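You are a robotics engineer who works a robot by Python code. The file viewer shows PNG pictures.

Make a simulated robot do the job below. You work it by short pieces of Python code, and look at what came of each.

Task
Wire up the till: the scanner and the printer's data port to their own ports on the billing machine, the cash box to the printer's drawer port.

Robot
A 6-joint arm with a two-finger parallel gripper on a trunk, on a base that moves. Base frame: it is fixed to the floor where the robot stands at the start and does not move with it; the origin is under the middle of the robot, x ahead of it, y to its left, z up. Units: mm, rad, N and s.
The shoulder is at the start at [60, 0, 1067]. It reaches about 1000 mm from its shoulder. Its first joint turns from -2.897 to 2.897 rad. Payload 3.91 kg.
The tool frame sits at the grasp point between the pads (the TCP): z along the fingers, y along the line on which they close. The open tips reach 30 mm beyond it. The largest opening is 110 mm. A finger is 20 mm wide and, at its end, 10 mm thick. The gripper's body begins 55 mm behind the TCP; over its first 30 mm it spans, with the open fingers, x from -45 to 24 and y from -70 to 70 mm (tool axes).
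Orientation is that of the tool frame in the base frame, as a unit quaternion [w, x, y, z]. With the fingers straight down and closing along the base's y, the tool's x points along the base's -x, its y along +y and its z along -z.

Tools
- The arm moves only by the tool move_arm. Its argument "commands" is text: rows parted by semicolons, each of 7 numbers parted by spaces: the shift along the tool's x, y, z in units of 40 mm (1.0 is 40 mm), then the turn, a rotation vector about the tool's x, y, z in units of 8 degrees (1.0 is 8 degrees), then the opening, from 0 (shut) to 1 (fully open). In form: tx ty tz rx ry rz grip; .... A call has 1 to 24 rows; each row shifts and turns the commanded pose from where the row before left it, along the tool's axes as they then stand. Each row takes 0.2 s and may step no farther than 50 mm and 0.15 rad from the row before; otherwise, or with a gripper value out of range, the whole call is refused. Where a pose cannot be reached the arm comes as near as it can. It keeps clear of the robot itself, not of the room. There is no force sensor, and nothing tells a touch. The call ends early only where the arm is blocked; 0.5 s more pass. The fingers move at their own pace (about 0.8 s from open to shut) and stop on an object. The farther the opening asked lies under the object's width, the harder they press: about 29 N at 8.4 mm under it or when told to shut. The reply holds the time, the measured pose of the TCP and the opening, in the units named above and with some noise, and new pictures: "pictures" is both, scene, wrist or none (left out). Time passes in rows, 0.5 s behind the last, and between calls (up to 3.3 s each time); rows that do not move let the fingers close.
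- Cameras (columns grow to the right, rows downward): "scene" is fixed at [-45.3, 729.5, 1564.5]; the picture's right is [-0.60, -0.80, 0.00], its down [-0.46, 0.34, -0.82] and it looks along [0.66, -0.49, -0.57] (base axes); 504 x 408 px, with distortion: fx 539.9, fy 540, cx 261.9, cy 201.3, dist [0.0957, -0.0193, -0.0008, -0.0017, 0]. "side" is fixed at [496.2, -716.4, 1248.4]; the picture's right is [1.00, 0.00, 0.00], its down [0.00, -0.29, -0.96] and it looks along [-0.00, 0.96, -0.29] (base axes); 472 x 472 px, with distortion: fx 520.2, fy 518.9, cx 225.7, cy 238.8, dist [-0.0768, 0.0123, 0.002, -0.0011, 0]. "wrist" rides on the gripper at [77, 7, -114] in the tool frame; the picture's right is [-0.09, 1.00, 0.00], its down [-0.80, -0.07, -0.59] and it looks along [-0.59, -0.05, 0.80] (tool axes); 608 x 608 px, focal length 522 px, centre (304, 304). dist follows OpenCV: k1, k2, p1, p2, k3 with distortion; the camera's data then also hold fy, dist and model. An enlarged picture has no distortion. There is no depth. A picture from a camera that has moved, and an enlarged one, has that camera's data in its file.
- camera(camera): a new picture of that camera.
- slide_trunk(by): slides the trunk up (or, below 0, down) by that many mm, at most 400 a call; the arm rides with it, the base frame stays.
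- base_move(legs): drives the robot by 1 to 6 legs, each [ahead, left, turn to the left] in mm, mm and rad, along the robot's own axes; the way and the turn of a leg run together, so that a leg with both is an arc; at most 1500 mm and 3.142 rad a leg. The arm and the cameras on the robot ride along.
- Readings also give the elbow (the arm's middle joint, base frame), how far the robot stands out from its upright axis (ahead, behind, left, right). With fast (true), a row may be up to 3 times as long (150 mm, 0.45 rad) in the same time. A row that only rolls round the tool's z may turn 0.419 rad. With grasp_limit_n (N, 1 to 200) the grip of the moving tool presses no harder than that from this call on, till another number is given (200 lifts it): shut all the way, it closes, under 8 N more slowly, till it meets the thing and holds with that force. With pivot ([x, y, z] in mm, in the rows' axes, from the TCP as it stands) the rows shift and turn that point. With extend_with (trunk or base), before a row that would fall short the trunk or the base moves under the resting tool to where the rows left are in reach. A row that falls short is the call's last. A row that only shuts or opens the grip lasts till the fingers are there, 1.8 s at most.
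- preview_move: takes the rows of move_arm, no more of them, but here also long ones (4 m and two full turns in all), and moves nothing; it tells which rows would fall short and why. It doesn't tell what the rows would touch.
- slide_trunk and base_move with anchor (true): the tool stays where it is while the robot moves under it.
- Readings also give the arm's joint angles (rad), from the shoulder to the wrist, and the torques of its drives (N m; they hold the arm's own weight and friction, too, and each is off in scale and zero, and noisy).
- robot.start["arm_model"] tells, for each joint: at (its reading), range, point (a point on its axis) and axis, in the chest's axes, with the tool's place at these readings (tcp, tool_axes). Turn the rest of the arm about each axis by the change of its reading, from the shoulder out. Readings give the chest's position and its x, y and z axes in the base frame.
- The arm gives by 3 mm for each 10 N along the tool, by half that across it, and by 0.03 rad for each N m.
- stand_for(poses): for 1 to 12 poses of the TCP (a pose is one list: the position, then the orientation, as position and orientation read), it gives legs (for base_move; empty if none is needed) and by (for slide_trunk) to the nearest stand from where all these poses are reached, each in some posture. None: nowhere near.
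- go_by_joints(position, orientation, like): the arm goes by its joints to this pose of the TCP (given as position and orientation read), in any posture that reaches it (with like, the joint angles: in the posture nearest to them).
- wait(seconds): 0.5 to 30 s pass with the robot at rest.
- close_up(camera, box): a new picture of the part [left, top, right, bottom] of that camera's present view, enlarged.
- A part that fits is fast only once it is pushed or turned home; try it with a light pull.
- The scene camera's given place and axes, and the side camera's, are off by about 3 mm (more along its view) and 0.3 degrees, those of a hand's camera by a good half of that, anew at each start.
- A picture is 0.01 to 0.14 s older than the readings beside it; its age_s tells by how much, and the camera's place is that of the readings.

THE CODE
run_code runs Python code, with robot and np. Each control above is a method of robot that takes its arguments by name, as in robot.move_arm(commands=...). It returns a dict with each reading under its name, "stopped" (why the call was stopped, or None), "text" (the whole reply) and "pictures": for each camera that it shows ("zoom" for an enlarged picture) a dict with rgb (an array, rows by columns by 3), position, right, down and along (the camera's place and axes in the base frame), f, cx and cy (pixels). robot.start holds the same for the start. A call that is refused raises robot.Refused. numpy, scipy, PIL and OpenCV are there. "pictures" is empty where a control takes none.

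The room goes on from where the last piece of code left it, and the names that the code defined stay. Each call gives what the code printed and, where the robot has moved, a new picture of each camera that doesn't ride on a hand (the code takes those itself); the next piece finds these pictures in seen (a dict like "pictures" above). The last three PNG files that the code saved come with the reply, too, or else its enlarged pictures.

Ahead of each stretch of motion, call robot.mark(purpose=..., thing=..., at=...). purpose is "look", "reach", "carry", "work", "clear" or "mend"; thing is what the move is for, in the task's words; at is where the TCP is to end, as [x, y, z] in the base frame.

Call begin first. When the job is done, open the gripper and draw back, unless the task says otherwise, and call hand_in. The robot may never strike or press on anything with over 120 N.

Request:
begin()

```text
The code runs in /workdir/runs/start0.
t: 0.0
position: [196.2, 299.7, 1252.9]
orientation: [0.0, 0.0, 1.0, 0.0]
width: 109.9
joint angles: [-1.34, 0.024, 0.0, 1.52, 0.0, 1.597, 1.339]
joint torques: [-0.34, -6.29, 0.35, -9.32, -1.0, 0.14, 0.0]
elbow: [52.3, -41.2, 1497.1]
trunk travel left (down, up): [-482.0, 58.0]
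robot x, y, heading: [2.8, -2.0, -0.0]
stands out: [280.0, 280.0, 369.0, 280.0]
chest position: [-1.4, 0.9, 1066.8]
chest axes: [[1.0, 0.0, 0.0003], [0.0, 1.0, -0.0006], [-0.0003, 0.0006, 1.0]]
at 0 s; pictures: scene, side
```

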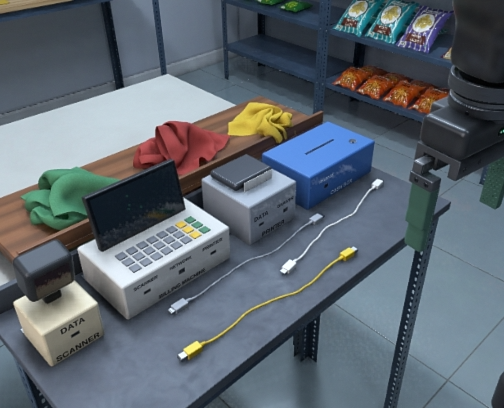

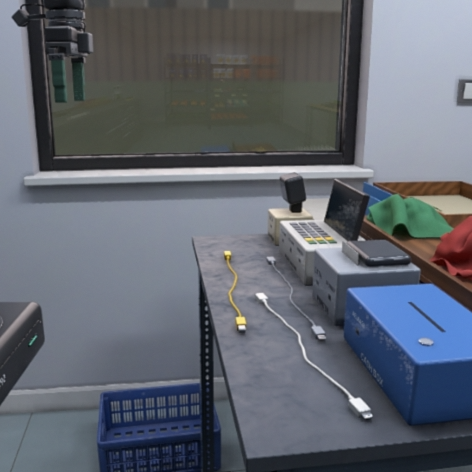

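```python
import json
print({k:(v if k!='pictures' else list(v)) for k,v in robot.start.items() if k!='text'})
for k,p in robot.start['pictures'].items():
    print(k,{a:b for a,b in p.items() if a!='rgb'})
from PIL import Image
def sv(p,n): Image.fromarray(p['rgb'] if isinstance(p,dict) else p).save(n)
Z={}
for n,b in dict(a=[10,230,190,400],b=[120,200,270,340],c=[230,130,400,290]).items():
    r=robot.close_up(camera='scene',box=b); Z[n]=r['pictures']['zoom']; sv(Z[n],n+'.png'); print({a:b for a,b in Z[n].items() if a!='rgb'},Z[n]['rgb'].shape)
```

```text
{'stopped': None, 't': 0.0, 'position': [196.2, 299.7, 1252.9], 'orientation': [0.0, 0.0, 1.0, 0.0], 'width': 109.9, 'joint angles': [-1.34, 0.024, 0.0, 1.52, 0.0, 1.597, 1.339], 'joint torques': [-0.34, -6.29, 0.35, -9.32, -1.0, 0.14, 0.0], 'elbow': [52.3, -41.2, 1497.1], 'trunk travel left (down, up)': [-482.0, 58.0], 'robot x, y, heading': [2.8, -2.0, -0.0], 'stands out': [280.0, 280.0, 369.0, 280.0], 'chest position': [-1.4, 0.9, 1066.8], 'chest axes': [[1.0, 0.0, 0.0003], [0.0, 1.0, -0.0006], [-0.0003, 0.0006, 1.0]], 'pictures': ['scene', 'wrist', 'side'], 'arm_model': {'at': [-1.33954, 0.02478, 0.0, 1.52036, -0.00017, 1.59628, 1.33954], 'range': [[-2.86234, 2.86234], [-1.46608, 2.05949], [0.0, 0.0], [0.03491, 2.6529], [-2.86234, 2.86234], [-2.00713, 2.00713], [-3.00197, 3.00197]], 'point': [[60.3, -0.5, -179.9], [60.3, -0.6, 0.1], [61.1, 2.4, 129.1], [51.4, -39.1, 431.2], [78.1, 74.2, 384.2], [197.5, 297.5, 390.6], [197.5, 297.6, 320.6]], 'axis': [[-0.0003, 0.0006, -1.0], [-0.9734, 0.2292, 0.0004], [0.0, 0.0, 0.0], [-0.9734, 0.2292, 0.0004], [0.2291, 0.973, 0.0261], [-0.9734, 0.2292, 0.0003], [-0.0002, 0.0006, -1.0]], 'slides': [False, False, False, False, False, False, False], 'tcp': [197.5, 297.6, 185.6], 'tool_axes':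 [[-1.0, 0.0, 0.0002], [0.0, 1.0, 0.0006], [-0.0002, 0.0006, -1.0]]}}
scene {'position': array([ -45.3,  729.5, 1564.5]), 'right': array([-0.5963, -0.8028,  0.    ]), 'down': array([-0.4565,  0.3391, -0.8226]), 'along': array([ 0.6604, -0.4905, -0.5686]), 'f': 539.9, 'cx': 261.9, 'cy': 201.3, 'fy': 540.0, 'dist': array([ 0.0957, -0.0193, -0.0008, -0.0017,  0.    ]), 'model': 'radial', 'age_s': 0.115}
wrist {'position': array([ 118.9,  304.5, 1365.8]), 'right': array([ 8.650e-02,  9.962e-01, -4.000e-04]), 'down': array([ 0.8008, -0.0693,  0.595 ]), 'along': array([ 0.5927, -0.0518, -0.8037]), 'f': 521.9, 'cx': 304.0, 'cy': 304.0, 'age_s': 0.102}
side {'position': array([ 496.2, -716.4, 1248.4]), 'right': array([1.    , 0.0043, 0.    ]), 'down': array([ 0.0012, -0.2861, -0.9582]), 'along': array([-0.0042,  0.9582, -0.2861]), 'f': 520.2, 'cx': 225.7, 'cy': 238.8, 'fy': 518.9, 'dist': array([-0.0768,  0.0123,  0.002 , -0.0011,  0.    ]), 'model': 'radial', 'age_s': 0.115}
{'position': array([ -45.3,  729.5, 1564.5]), 'right': array([-0.5963, -0.8028,  0.    ]), 'down': array([-0.4565,  0.3391, -0.8226]), 'along': array([ 0.6604, -0.4905, -0.5686]), 'f': 1313.4, 'cx': 626.2, 'cy': -68.7, 'age_s': 0.115} (408, 504, 3)
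{'position': array([ -45.3,  729.5, 1564.5]), 'right': array([-0.5963, -0.8028,  0.    ]), 'down': array([-0.4565,  0.3391, -0.8226]), 'along': array([ 0.6604, -0.4905, -0.5686]), 'f': 1583.1, 'cx': 446.4, 'cy': 3.7, 'age_s': 0.115} (408, 504, 3)
{'position': array([ -45.3,  729.5, 1564.5]), 'right': array([-0.5963, -0.8028,  0.    ]), 'down': array([-0.4565,  0.3391, -0.8226]), 'along': array([ 0.6604, -0.4905, -0.5686]), 'f': 1381.9, 'cx': 116.8, 'cy': 182.0, 'age_s': 0.115} (408, 504, 3)
at 0 s; pictures: a.png, b.png, c.png
```

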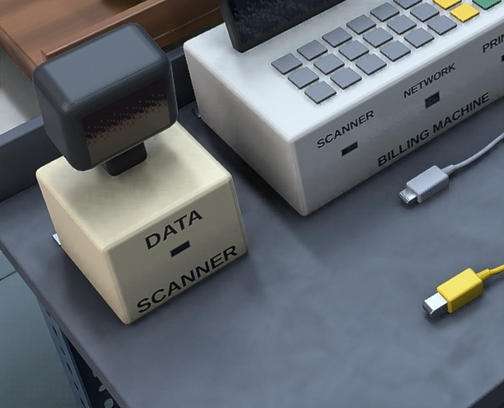

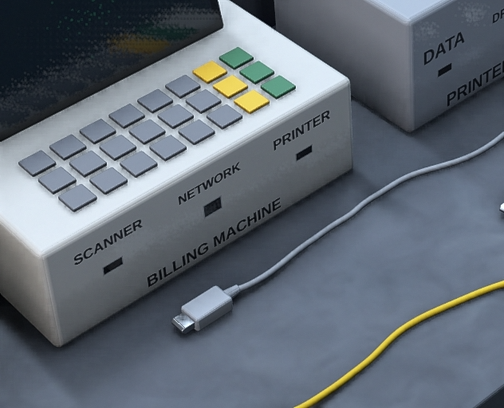

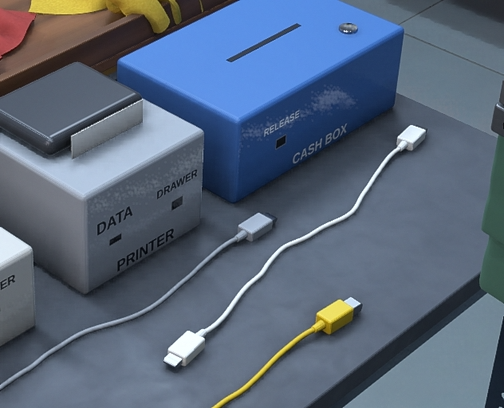

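```python
def zoom(cam,c,h=30):
    r=robot.close_up(camera=cam,box=[c[0]-h,c[1]-h,c[0]+h,c[1]+h]); return r['pictures']['zoom']
def mosaic(ims,n,cols=3):
    h=max(i.shape[0] for i in ims); w=max(i.shape[1] for i in ims)
    rows=(len(ims)+cols-1)//cols
    M=np.zeros((rows*h,cols*w,3),np.uint8)
    for k,i in enumerate(ims):
        M[(k//cols)*h:(k//cols)*h+i.shape[0],(k%cols)*w:(k%cols)*w+i.shape[1]]=i
    Image.fromarray(M).save(n)
PZ={}
for n,c in dict(yL=(190,351),yR=(348,254),gL=(178,306),gR=(316,219),wL=(288,267),wR=(377,185)).items():
    PZ[n]=zoom('scene',c,34)
mosaic([p['rgb'] for p in PZ.values()],'plugs.png')
OZ={}
for n,c in dict(sc=(75,334),bs=(148,293),bn=(181,274),bp=(212,255),pd=(262,226),pr=(285,212),cb=(326,188)).items():
    OZ[n]=zoom('scene',c,34)
mosaic([p['rgb'] for p in OZ.values()],'ports.png',4)
SZ={}
for n,c in dict(yL=(228,256),yR=(241,324),gL=(271,261),gR=(319,333),wL=(262,297),wR=(360,407)).items():
    SZ[n]=zoom('side',c,39)
mosaic([p['rgb'] for p in SZ.values()],'splugs.png')
print(PZ['yL']['f'],SZ['yL']['f'],SZ['yL']['rgb'].shape)
```

```text
3291.5 3134.5 (472, 472, 3)
at 0 s; pictures: plugs.png, splugs.png
```

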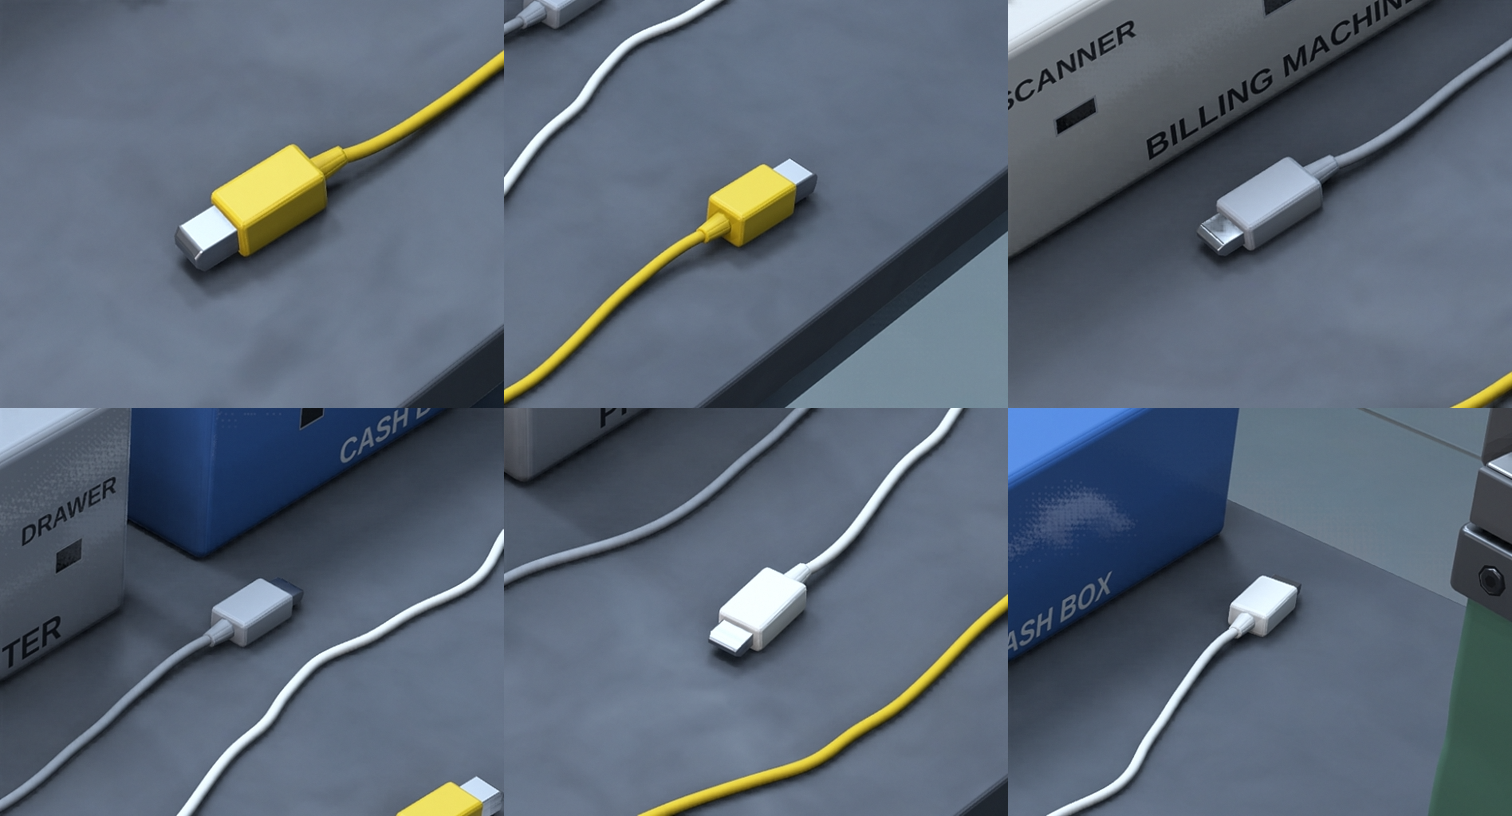

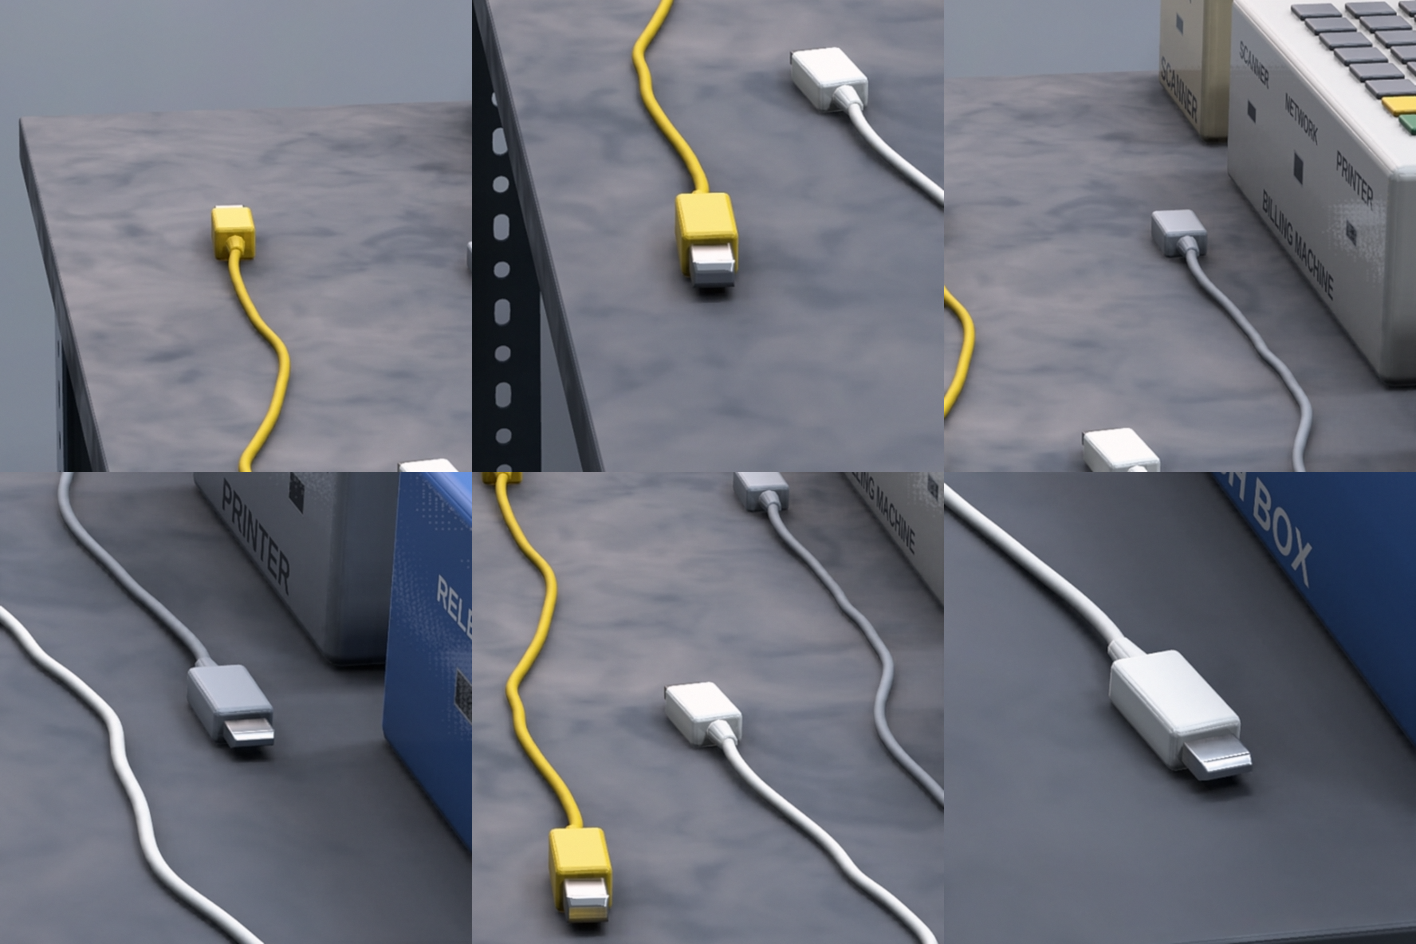

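View /workdir/runs/start0/ports.png

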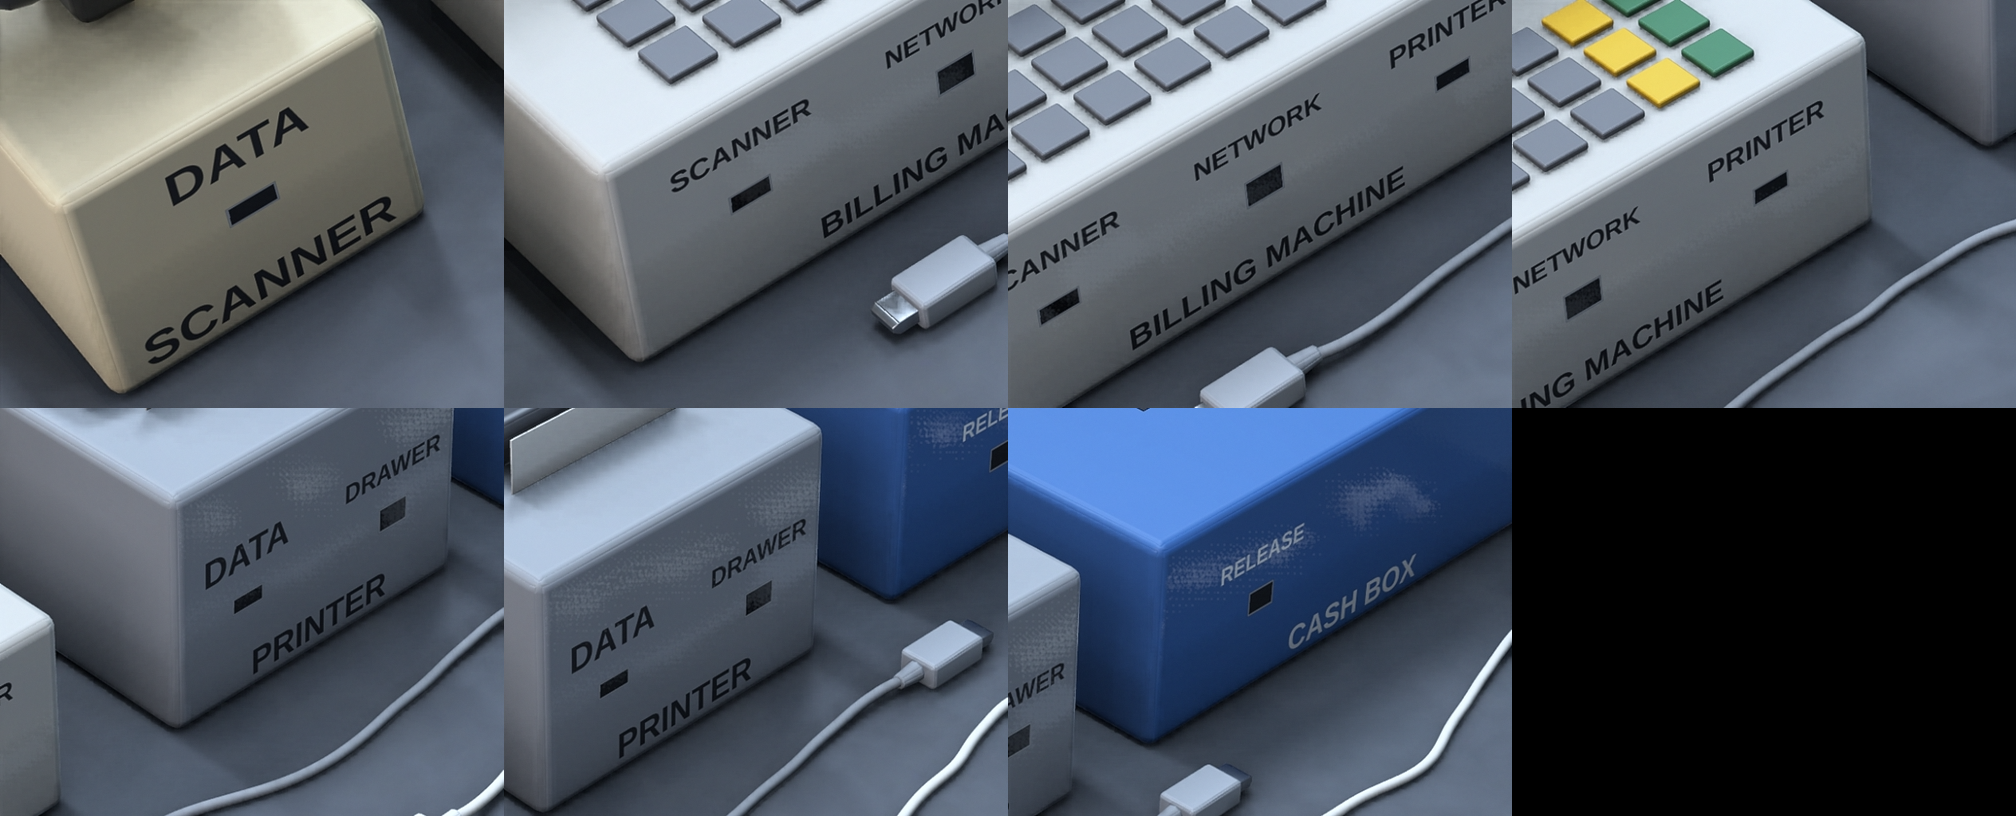

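```python
import cv2
from scipy.spatial.transform import Rotation as Rot
def ray(p,u,v):
    fy=p.get('fy',p['f'])
    x=(u-p['cx'])/p['f']; y=(v-p['cy'])/fy
    if p.get('dist') is not None:
        K=np.array([[p['f'],0,p['cx']],[0,fy,p['cy']],[0,0,1]])
        x,y=cv2.undistortPoints(np.array([[[u,v]]],float),K,np.array(p['dist']))[0,0]
    d=x*np.array(p['right'])+y*np.array(p['down'])+np.array(p['along'])
    return np.array(p['position'],float),d/np.linalg.norm(d)
def proj(p,X):
    X=np.atleast_2d(X)-np.array(p['position'])
    c=np.c_[X@p['right'],X@p['down'],X@p['along']]
    fy=p.get('fy',p['f'])
    if p.get('dist') is not None:
        K=np.array([[p['f'],0,p['cx']],[0,fy,p['cy']],[0,0,1]])
        return cv2.projectPoints(c,np.zeros(3),np.zeros(3),K,np.array(p['dist']))[0][:,0].squeeze()
    return np.c_[p['cx']+p['f']*c[:,0]/c[:,2],p['cy']+fy*c[:,1]/c[:,2]].squeeze()
def tri(*rs):
    A=np.zeros((3,3));b=np.zeros(3)
    for o,d in rs:
        M=np.eye(3)-np.outer(d,d);A+=M;b+=M@o
    X=np.linalg.solve(A,b)
    return X,[float(np.linalg.norm(np.cross(X-o,d))) for o,d in rs]
def onz(r,z): o,d=r; return o+d*(z-o[2])/d[2]
def onplane(r,P,n): o,d=r; return o+d*((np.array(P)-o)@n)/(d@n)
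np.set_printoptions(precision=1,suppress=True)
# top-face centres of plug bodies
a=dict(yL=(260,182),yR=(746-504,190),gL=(1262-1008,193),gR=(248,603-408),wL=(757-504,594-408),wR=(1259-1008,596-408))
b=dict(yL=(233,219),yR=(706-472,211),gL=(1178-944,219),gR=(231,686-472),wL=(703-472,700-472),wR=(1176-944,691-472))
PL={}
for k in a:
    PL[k],e=tri(ray(PZ[k],*a[k]),ray(SZ[k],*b[k])); print(k,PL[k],e)
SO={}
for n,c in dict(a=(290,250),b=(325,285),c=(360,325)).items():
    SO[n]=zoom('side',c,39)
mosaic([p['rgb'] for p in SO.values()],'sports.png')
w=robot.camera(camera='wrist')['pictures']['wrist']; sv(w,'w.png'); W0=w
print({a:b for a,b in w.items() if a!='rgb'})
```

```text
yL [498.4 466.1 861.5] [3.5693769057244893, 3.569376905724524]
yR [521.3  95.1 863. ] [3.4145159566185233, 3.414515956618439]
gL [598.7 434.9 859.4] [2.973963651067806, 2.973963651067927]
gR [649.1  65.6 859.5] [2.9647883800313455, 2.9647883800314276]
wL [563.7 210.  859.7] [3.9190990290217416, 3.9190990290217425]
wR [ 667.9 -146.7  859.5] [3.621917108882795, 3.6219171088826285]
{'position': array([ 118.9,  304.5, 1365.8]), 'right': array([ 0.1,  1. , -0. ]), 'down': array([ 0.8, -0.1,  0.6]), 'along': array([ 0.6, -0.1, -0.8]), 'f': 521.9, 'cx': 304.0, 'cy': 304.0, 'age_s': 0.102}
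at 0 s; pictures: sports.png, w.png
```

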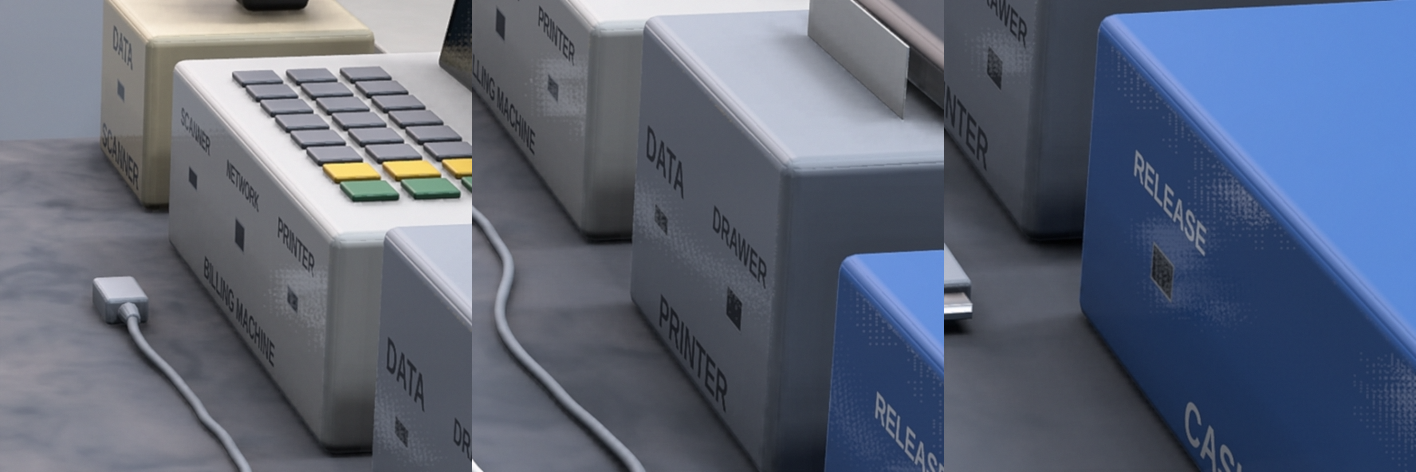

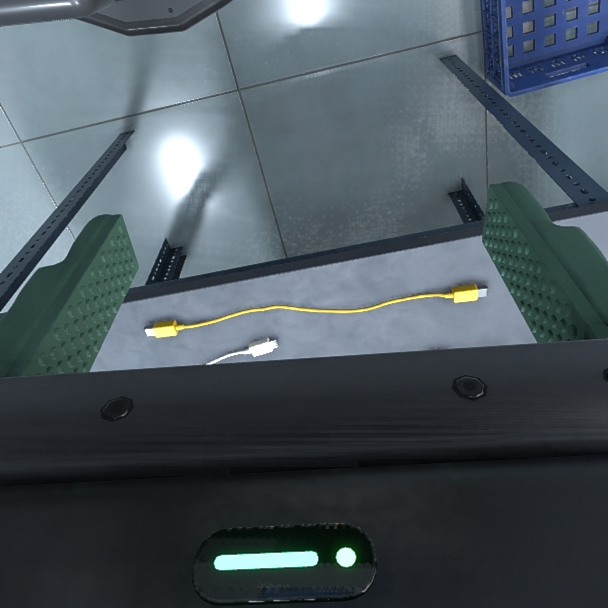

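```python
pa=dict(sc=(252,204),bs=(751-504,194),bn=(1264-1008,186),bp=(1771-1512,187),pd=(248,599-408),pr=(758-504,598-408),cb=(1260-1008,597-408))
pb=dict(sc=('a',121,91),bs=('a',193,179),bn=('a',239,234),bp=('a',292,299),pd=('b',661-472,220),pr=('b',734-472,309),cb=('c',1162-944,271))
PO={}
for k in pa:
    PO[k],e=tri(ray(OZ[k],*pa[k]),ray(SO[pb[k][0]],*pb[k][1:])); print(k,PO[k],np.array(e))
# corners
C={'scan TR':(('sc',380,22),('a',148,38)),'scan BR':(('sc',424,212),('a',146,208)),
 'bill TL':(('bs',607-504,172),('a',176,62)),'bill BL':(('bs',640-504,360),('a',170,246)),
 'bill TR':(('bp',1863-1512,38),('a',335,238)),'bill BR':(('bp',1870-1512,221),('a',326,448)),
 'prn TL':(('pd',177,498-408),('b',648-472,20)),'prn BL':(('pd',180,727-408),('b',631-472,301)),
 'prn TR':(('pr',820-504,428-408),('b',786-472,162)),
 'cb TL':(('cb',1160-1008,547-408),('c',1103-944,20)),'cb BL':(('cb',1155-1008,743-408),('c',1081-944,312))}
for k,(u,v) in C.items():
    X,e=tri(ray(OZ[u[0]],*u[1:]),ray(SO[v[0]],*v[1:])); print(k,X,np.array(e))
g1=robot.close_up(camera='side',box=[0,0,120,120])['pictures']['zoom']
g2=robot.close_up(camera='scene',box=[330,0,504,260])['pictures']['zoom']
g3=robot.close_up(camera='side',box=[255,160,355,260])['pictures']['zoom']
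mosaic([g1['rgb'],g2['rgb'],g3['rgb']],'g.png')
```

```text
sc [612.3 610.2 890. ] [2.8 2.8]
bs [630.4 476.  890.2] [2.9 2.9]
bn [640.  402.1 890.9] [2.7 2.7]
bp [650.2 327.3 891. ] [2.9 2.9]
pd [667.6 199.5 891. ] [3. 3.]
pr [677.3 128.4 891.1] [3. 3.]
cb [695.1  -4.3 891.8] [3.1 3.1]
scan TR [619.1 565.2 925.3] [2.7 2.7]
scan BR [620.3 565.2 849.9] [2.5 2.5]
bill TL [626.1 518.1 926.9] [2.3 2.3]
bill BL [627.3 518.2 849.1] [3.9 3.9]
bill TR [657.7 285.5 927.2] [3. 3.]
bill BR [657.8 286.  850.9] [2.5 2.5]
prn TL [665.5 230.2 947.5] [2.9 2.9]
prn BL [665.1 230.2 850.7] [3.3 3.3]
prn TR [682.7  98.1 948.4] [3.1 3.1]
cb TL [689.9  53.  937.7] [3.6 3.6]
cb BL [688.8  51.  851.2] [2.9 2.9]
at 0 s; pictures: g.png
```

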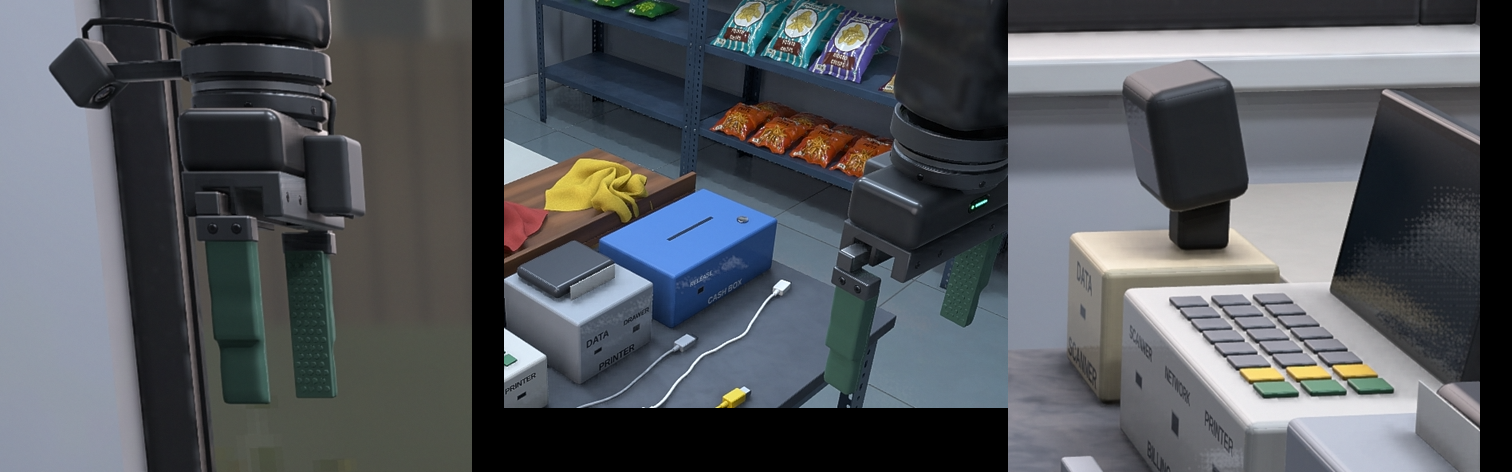

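```python
WZ={}
for n,c in dict(yL=(468,293),yR=(162,329),wL=(262,347),fl=(110,240),fr=(510,215)).items():
    WZ[n]=zoom('wrist',c,50)
mosaic([p['rgb'] for p in WZ.values()],'wz.png')
np.set_printoptions(precision=4,suppress=True)
for k,p in WZ.items(): print(k,{a:b for a,b in p.items() if a!='rgb'})
rs=[robot.camera(camera='wrist') for i in range(4)]
for r in rs: print({k:v for k,v in r.items() if k not in('pictures','text')})
print(rs[0]['text'])
```

```text
yL {'position': array([ 118.9,  304.5, 1365.8]), 'right': array([ 0.0865,  0.9962, -0.0004]), 'down': array([ 0.8008, -0.0693,  0.595 ]), 'along': array([ 0.5927, -0.0518, -0.8037]), 'f': 3173.4, 'cx': -693.1, 'cy': 370.9, 'age_s': 0.102}
yR {'position': array([ 118.9,  304.5, 1365.8]), 'right': array([ 0.0865,  0.9962, -0.0004]), 'down': array([ 0.8008, -0.0693,  0.595 ]), 'along': array([ 0.5927, -0.0518, -0.8037]), 'f': 3173.4, 'cx': 1167.4, 'cy': 152.0, 'age_s': 0.102}
wL {'position': array([ 118.9,  304.5, 1365.8]), 'right': array([ 0.0865,  0.9962, -0.0004]), 'down': array([ 0.8008, -0.0693,  0.595 ]), 'along': array([ 0.5927, -0.0518, -0.8037]), 'f': 3173.4, 'cx': 559.4, 'cy': 42.6, 'age_s': 0.102}
fl {'position': array([ 118.9,  304.5, 1365.8]), 'right': array([ 0.0865,  0.9962, -0.0004]), 'down': array([ 0.8008, -0.0693,  0.595 ]), 'along': array([ 0.5927, -0.0518, -0.8037]), 'f': 3173.4, 'cx': 1483.5, 'cy': 693.1, 'age_s': 0.102}
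fr {'position': array([ 118.9,  304.5, 1365.8]), 'right': array([ 0.0865,  0.9962, -0.0004]), 'down': array([ 0.8008, -0.0693,  0.595 ]), 'along': array([ 0.5927, -0.0518, -0.8037]), 'f': 3173.4, 'cx': -948.5, 'cy': 845.1, 'age_s': 0.102}
{'stopped': None, 'taken': ''}
{'stopped': None, 'taken': ''}
{'stopped': None, 'taken': ''}
{'stopped': None, 'taken': ''}
taken
at 0 s; pictures: wz.png
```

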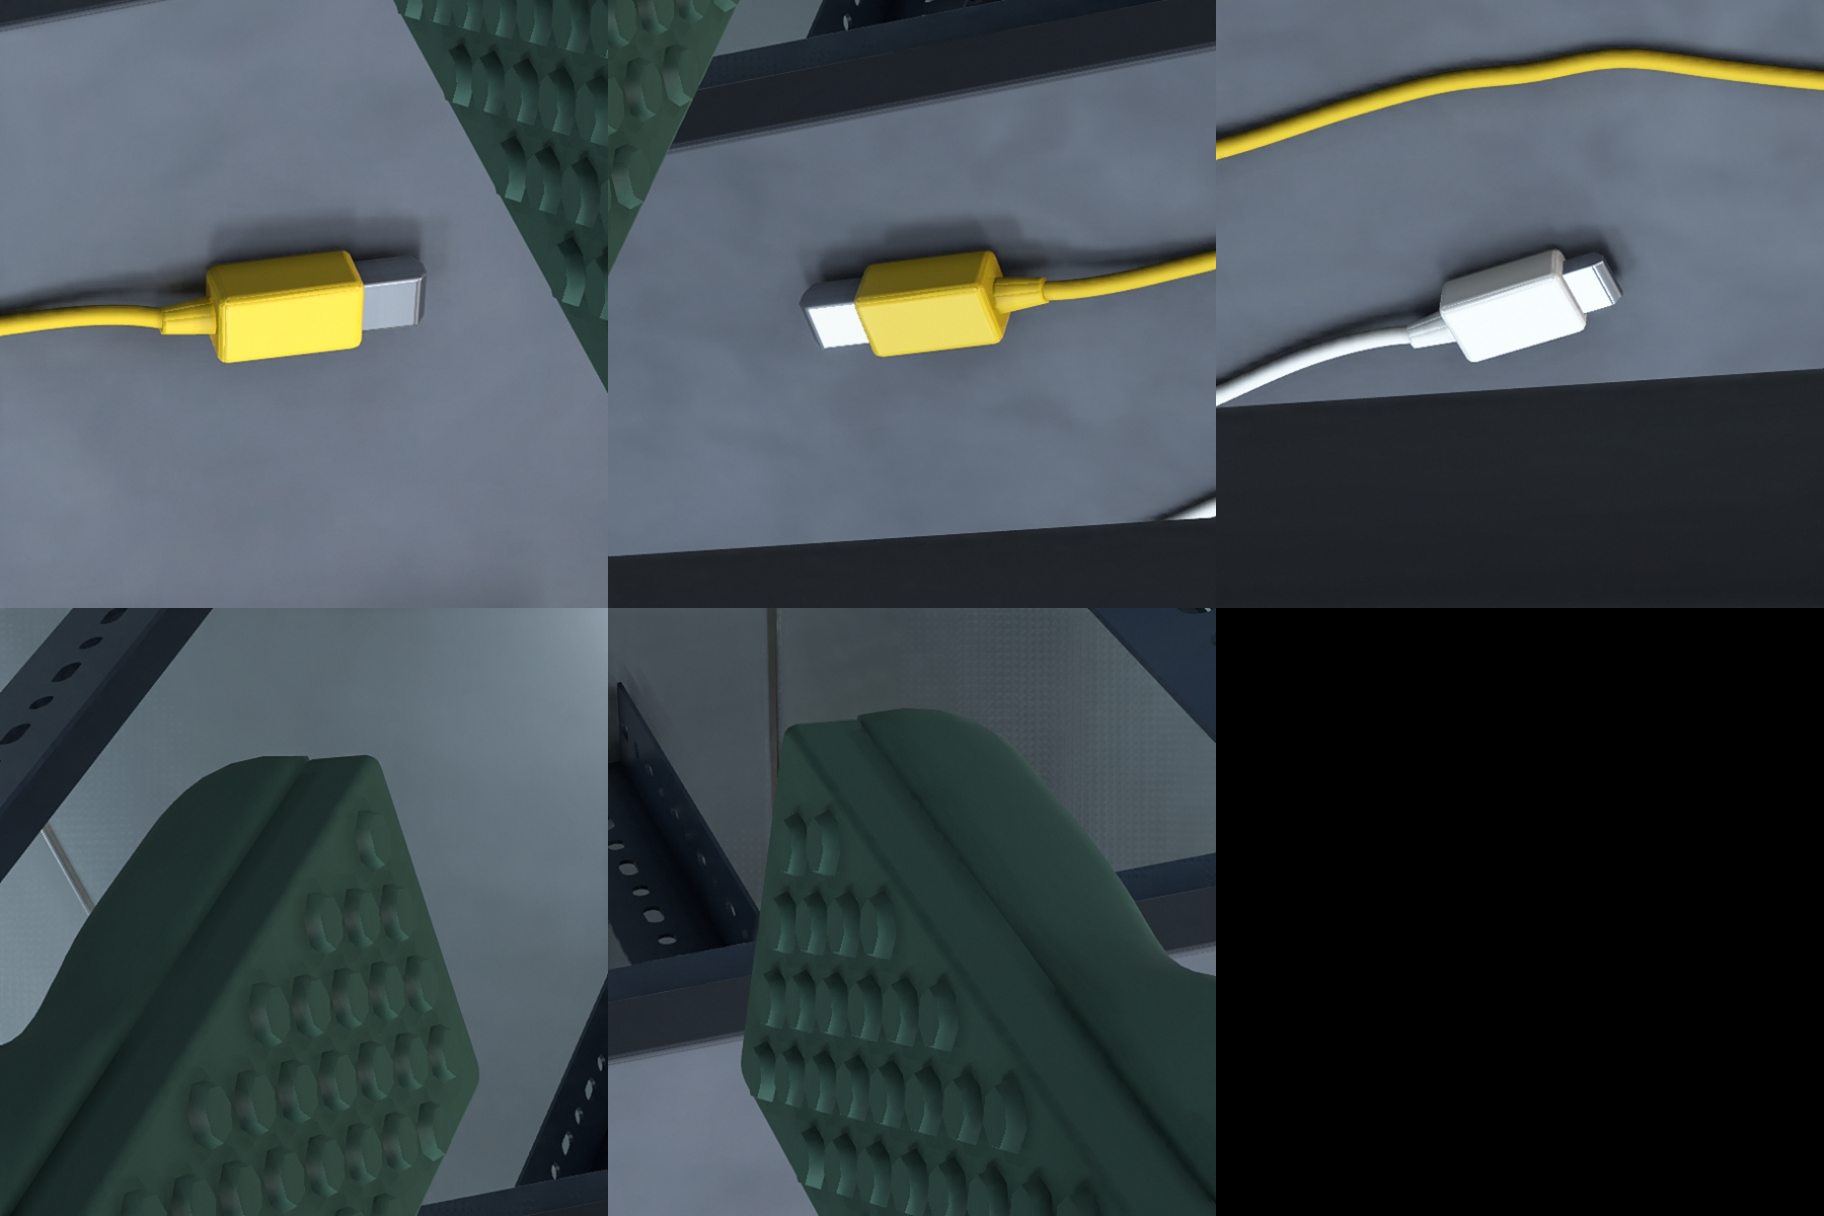

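```python
np.set_printoptions(precision=2,suppress=True)
def Rq(q): return Rot.from_quat([q[1],q[2],q[3],q[0]]).as_matrix()
def qR(R): q=Rot.from_matrix(R).as_quat(); return [q[3],q[0],q[1],q[2]]
P0=np.array(robot.start['position']);R0=Rq(robot.start['orientation'])
print('cam in tool',R0.T@(W0['position']-P0))
obs=[('fl',(10,-55,30),(379,146)),('fl',(-10,-55,30),(481,469)),('fr',(10,55,30),(178,118)),('fr',(-10,55,30),(132,472))]
for k,X,uv in obs:
    print(k,proj(WZ[k],P0+R0@np.array(X)),uv, R0.T@(onplane(ray(WZ[k],*uv),P0+R0@np.array(X),R0[:,2])-P0))
c=dict(yL=(292,323),yR=(931-608,322),wL=(1516-1216,318))
for k in c:
    print(k,tri(ray(PZ[k],*a[k]),ray(WZ[k],*c[k])),tri(ray(SZ[k],*b[k]),ray(WZ[k],*c[k])),onz(ray(WZ[k],*c[k]),PL[k][2]))
# fingertips in the side camera
for X in [(10,-55,30),(-10,-55,30),(10,55,30),(-10,55,30),(10,-65,30),(-10,-65,30)]:
    print(X,proj(g1,P0+R0@np.array(X)),proj(g2,P0+R0@np.array(X)))
h1=robot.close_up(camera='side',box=[30,40,110,120])['pictures']['zoom']
h2=robot.close_up(camera='scene',box=[385,190,455,260])['pictures']['zoom']
h3=robot.close_up(camera='scene',box=[450,150,504,220])['pictures']['zoom']
def draw(p,pts,col=(255,0,0),s=2,im=None):
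    im=cv2.resize(p['rgb'],None,fx=s,fy=s,interpolation=cv2.INTER_CUBIC) if im is None else im
    for uv in np.atleast_2d(proj(p,np.array(pts))):
        cv2.drawMarker(im,(int(round(uv[0]*s)),int(round(uv[1]*s))),col,cv2.MARKER_CROSS,9,1)
    return im
pts=[P0+R0@np.array([x,y,30]) for x in(-10,10) for y in(-65,-55,55,65)]
mosaic([draw(h,pts) for h in(h1,h2)],'h.png',2)
```

```text
cam in tool [  77.3    4.8 -112.9]
fl [403.94 150.49] (379, 146) [ 10.35 -56.16  30.  ]
fl [511.7  487.92] (481, 469) [ -8.69 -56.31  30.  ]
fr [217.25 123.17] (178, 118) [10.43 53.09 30.  ]
fr [166.47 485.28] (132, 472) [-9.05 53.13 30.  ]
yL (array([500.37, 465.97, 860.09]), [2.8182008415571005, 2.818200841557354]) (array([496.01, 465.05, 860.11]), [0.6782577310310984, 0.6782577310311219]) [495.78 464.87 861.52]
yR (array([523.18,  94.23, 861.22]), [2.941931748607317, 2.941931748607151]) (array([518.78,  94.93, 861.33]), [0.4524440068147989, 0.4524440068148717]) [518.03  95.62 862.99]
wL (array([564.81, 210.27, 859.11]), [3.3986101934158475, 3.398610193415971]) (array([561.02, 210.33, 857.47]), [0.5502352530323565, 0.5502352530325009]) [559.76 210.8  859.73]
(10, -55, 30) [230.1  396.86] [463.13 331.12]
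(-10, -55, 30) [271.48 396.87] [437.89 317.67]
(10, 55, 30) [295.52 391.25] [357.89 393.01]
(-10, 55, 30) [332.69 391.25] [332.7  376.73]
(10, -65, 30) [223.41 397.44] [471.74 326.06]
(-10, -65, 30) [265.22 397.44] [446.52 312.83]
at 0 s; pictures: none, as the robot has not moved
```

View /workdir/runs/start0/h.png

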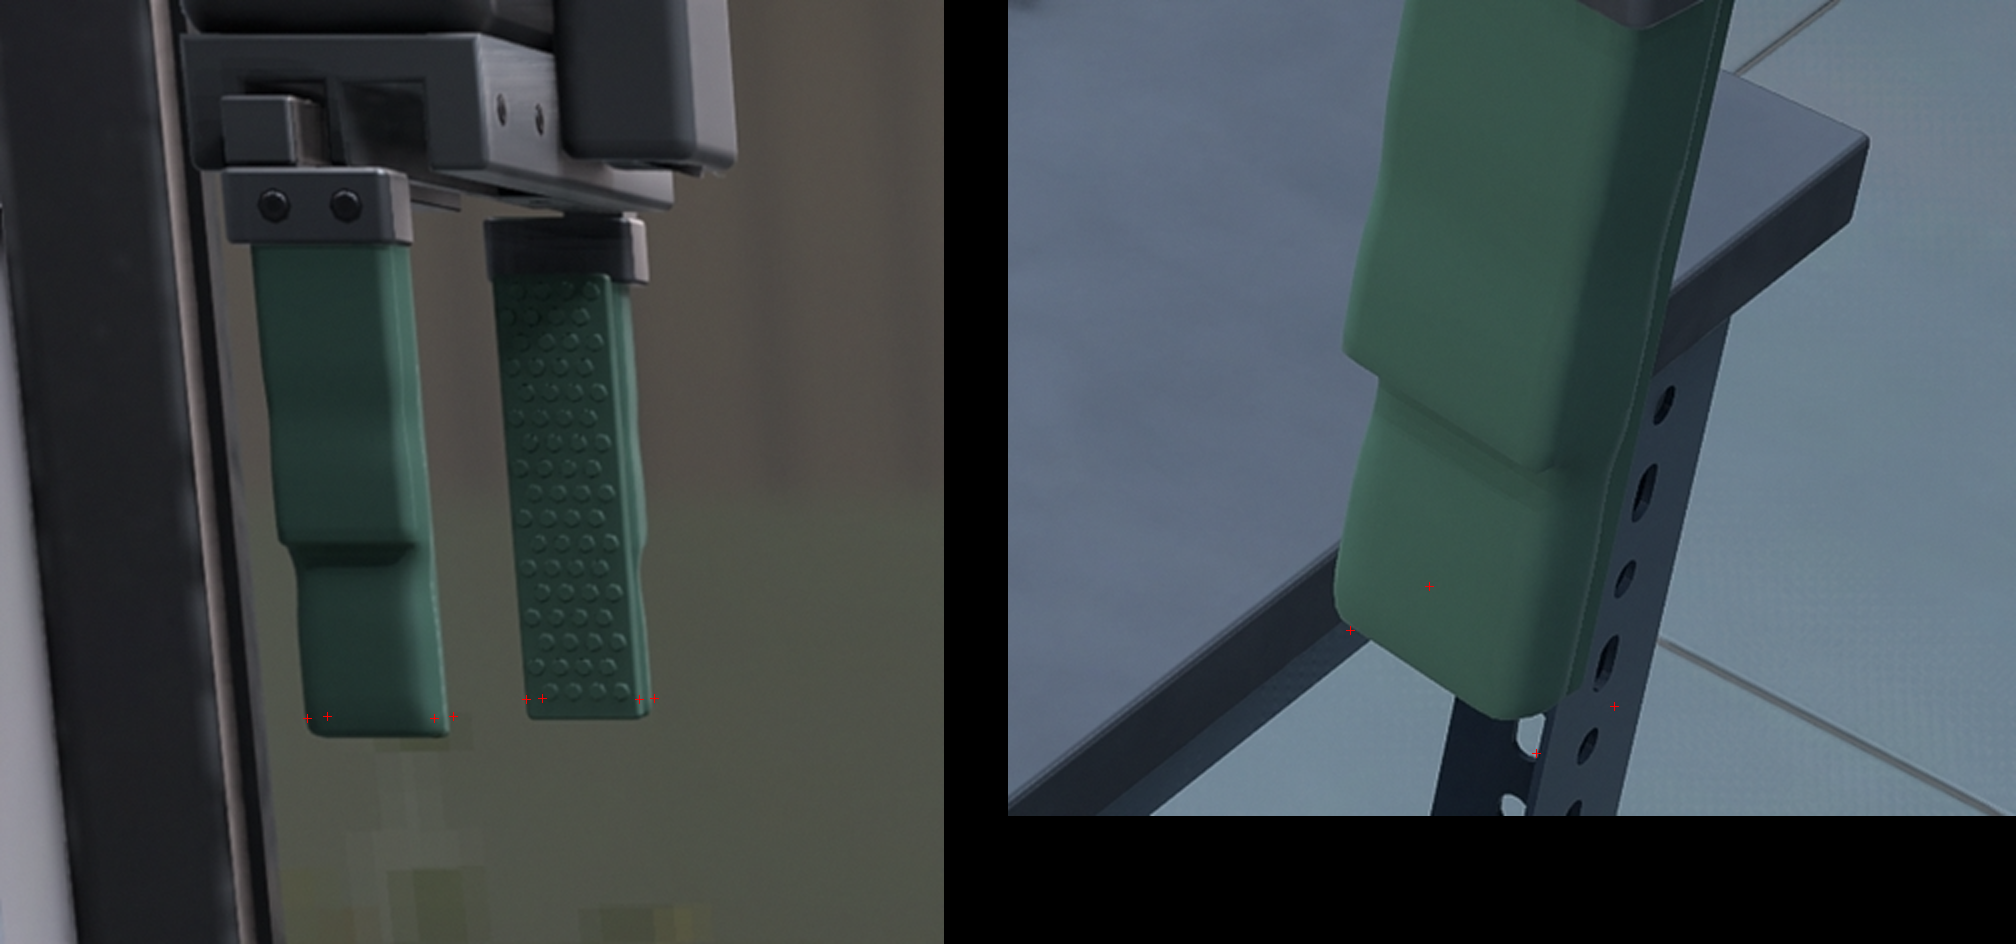

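```python
from scipy.optimize import least_squares
def corr(p,d):
    # d: offset in the camera's own axes (3 mm, 3 rad)
    A=np.c_[p['right'],p['down'],p['along']].astype(float)
    U,_,Vt=np.linalg.svd(A);A=U@Vt
    q=dict(p); q['position']=np.array(p['position'])+A@d[:3]
    B=A@Rot.from_rotvec(d[3:]).as_matrix()
    q['right'],q['down'],q['along']=B.T
    return q
OBS=[] # (cam, pic, point name or fixed xyz, uv, sigma px)
for k in a:
    OBS+= [('scene',PZ[k],k,a[k],2.5),('side',SZ[k],k,b[k],2.5)]
for k in c: OBS.append(('wrist',WZ[k],k,c[k],2.5))
for k in pa:
    OBS+=[('scene',OZ[k],k,pa[k],1.2),('side',SO[pb[k][0]],k,pb[k][1:],1.2)]
for k,X,uv in obs: OBS.append(('wrist',WZ[k],P0+R0@np.array(X),uv,12))
OBS+=[('side',h1,P0+R0@np.array([10,55,30]),(527/2,718/2),2),('side',h1,P0+R0@np.array([-10,55,30]),(637/2,718/2),2),
      ('side',h1,P0+R0@np.array([-10,-55,30]),(449/2,736/2),2),('scene',h2,P0+R0@np.array([10,55,30]),(286,346),5)]
CAMS=['scene','side','wrist']
def bundle(OBS,init):
    names=sorted({o[2] for o in OBS if isinstance(o[2],str)})
    x0=np.r_[np.zeros(18),np.concatenate([init[n] for n in names])]
    sg=np.r_[[3,3,5,.005,.005,.005]*2,[1.7,1.7,2.5,.003,.003,.003]]
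    def f(x):
        r=[x[:18]/sg]
        for cam,p,n,uv,s in OBS:
            i=CAMS.index(cam);X=x[18+3*names.index(n):][:3] if isinstance(n,str) else n
            r.append((proj(corr(p,x[6*i:6*i+6]),X)-uv)/s)
        pz=[x[18+3*names.index(n)+2] for n in pa]
        r.append((np.array(pz)-np.mean(pz))/0.3)
        return np.concatenate(r)
    s=least_squares(f,x0,x_scale=np.r_[sg,np.ones(len(x0)-18)])
    cov=np.linalg.inv(s.jac.T@s.jac)
    return {c:s.x[6*i:6*i+6] for i,c in enumerate(CAMS)},{n:s.x[18+3*i:21+3*i] for i,n in enumerate(names)},s,np.sqrt(np.diag(cov))[18:].reshape(-1,3)
D,PT,s,sd=bundle(OBS,{**PL,**PO})
for k,v in D.items(): print(k,v[:3],np.degrees(v[3:]))
for (k,v),e in zip(PT.items(),sd): print(k,v,e)
print(s.cost,len(s.fun))
S=lambda p:corr(p,D['scene']); T=lambda p:corr(p,D['side'])
for k,(u,v) in C.items():
    X,e=tri(ray(S(OZ[u[0]]),*u[1:]),ray(T(SO[v[0]]),*v[1:])); print(k,X,np.array(e))
print('key',tri(ray(S(OZ['bp']),1718-1512,74),ray(T(SO['a']),341,181)),tri(ray(S(OZ['bp']),1753-1512,52),ray(T(SO['a']),348,197)),tri(ray(S(OZ['bp']),1718-1512,52),ray(T(SO['a']),369,188)))
big=[cv2.resize(PZ[k]['rgb'][104:304,152:352],None,fx=3,fy=3,interpolation=cv2.INTER_CUBIC) for k in PZ]
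mosaic(big,'pb.png')
```

```text
scene [ 2.04 -0.53 -1.28] [-0.19  0.04  0.04]
side [ 0.92 -0.77  2.41] [ 0.15 -0.07  0.05]
wrist [ 1.55  0.49 -1.03] [-0.06 -0.01  0.04]
bn [637.1  402.51 892.38] [1.97 1.57 1.82]
bp [647.33 327.84 892.39] [1.98 1.52 1.82]
bs [627.42 476.35 892.22] [1.98 1.69 1.83]
cb [692.08  -3.34 892.4 ] [2.17 1.89 1.84]
gL [595.71 435.47 861.35] [1.99 1.72 2.02]
gR [646.13  66.75 860.46] [2.07 1.89 2.  ]
pd [664.58 200.18 892.24] [2.02 1.56 1.82]
pr [674.26 129.17 892.18] [2.06 1.65 1.82]
sc [609.41 610.32 892.27] [2.02 2.02 1.85]
wL [560.64 211.87 860.98] [1.73 1.38 1.85]
wR [ 664.69 -145.14  859.87] [2.23 2.32 2.15]
yL [496.01 466.4  863.57] [1.62 1.43 1.88]
yR [518.49  96.88 864.19] [1.6  1.51 1.76]
6.95888863371291 99
scan TR [616.33 565.21 927.35] [0.12 0.12]
scan BR [617.26 565.53 852.15] [0.37 0.37]
bill TL [623.29 518.2  928.8 ] [0.54 0.54]
bill BL [624.22 518.65 851.2 ] [1.04 1.04]
bill TR [654.85 285.9  928.51] [0.04 0.04]
bill BR [654.76 286.74 852.38] [0.5 0.5]
prn TL [662.72 230.48 948.55] [0.02 0.02]
prn BL [662.06 231.06 852.  ] [0.24 0.24]
prn TR [679.88  98.57 949.11] [0.01 0.01]
cb TL [686.98  53.57 938.42] [0.49 0.49]
cb BL [685.67  52.04 852.07] [0.3 0.3]
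key (array([663.23, 335.48, 932.88]), [0.8979575781837585, 0.8979575781837209]) (array([664.53, 320.89, 932.52]), [0.4998610997919011, 0.4998610997920531]) (array([672.48, 329.49, 932.52]), [0.3804583100922419, 0.3804583100923142])
at 0 s; pictures: pb.png
```

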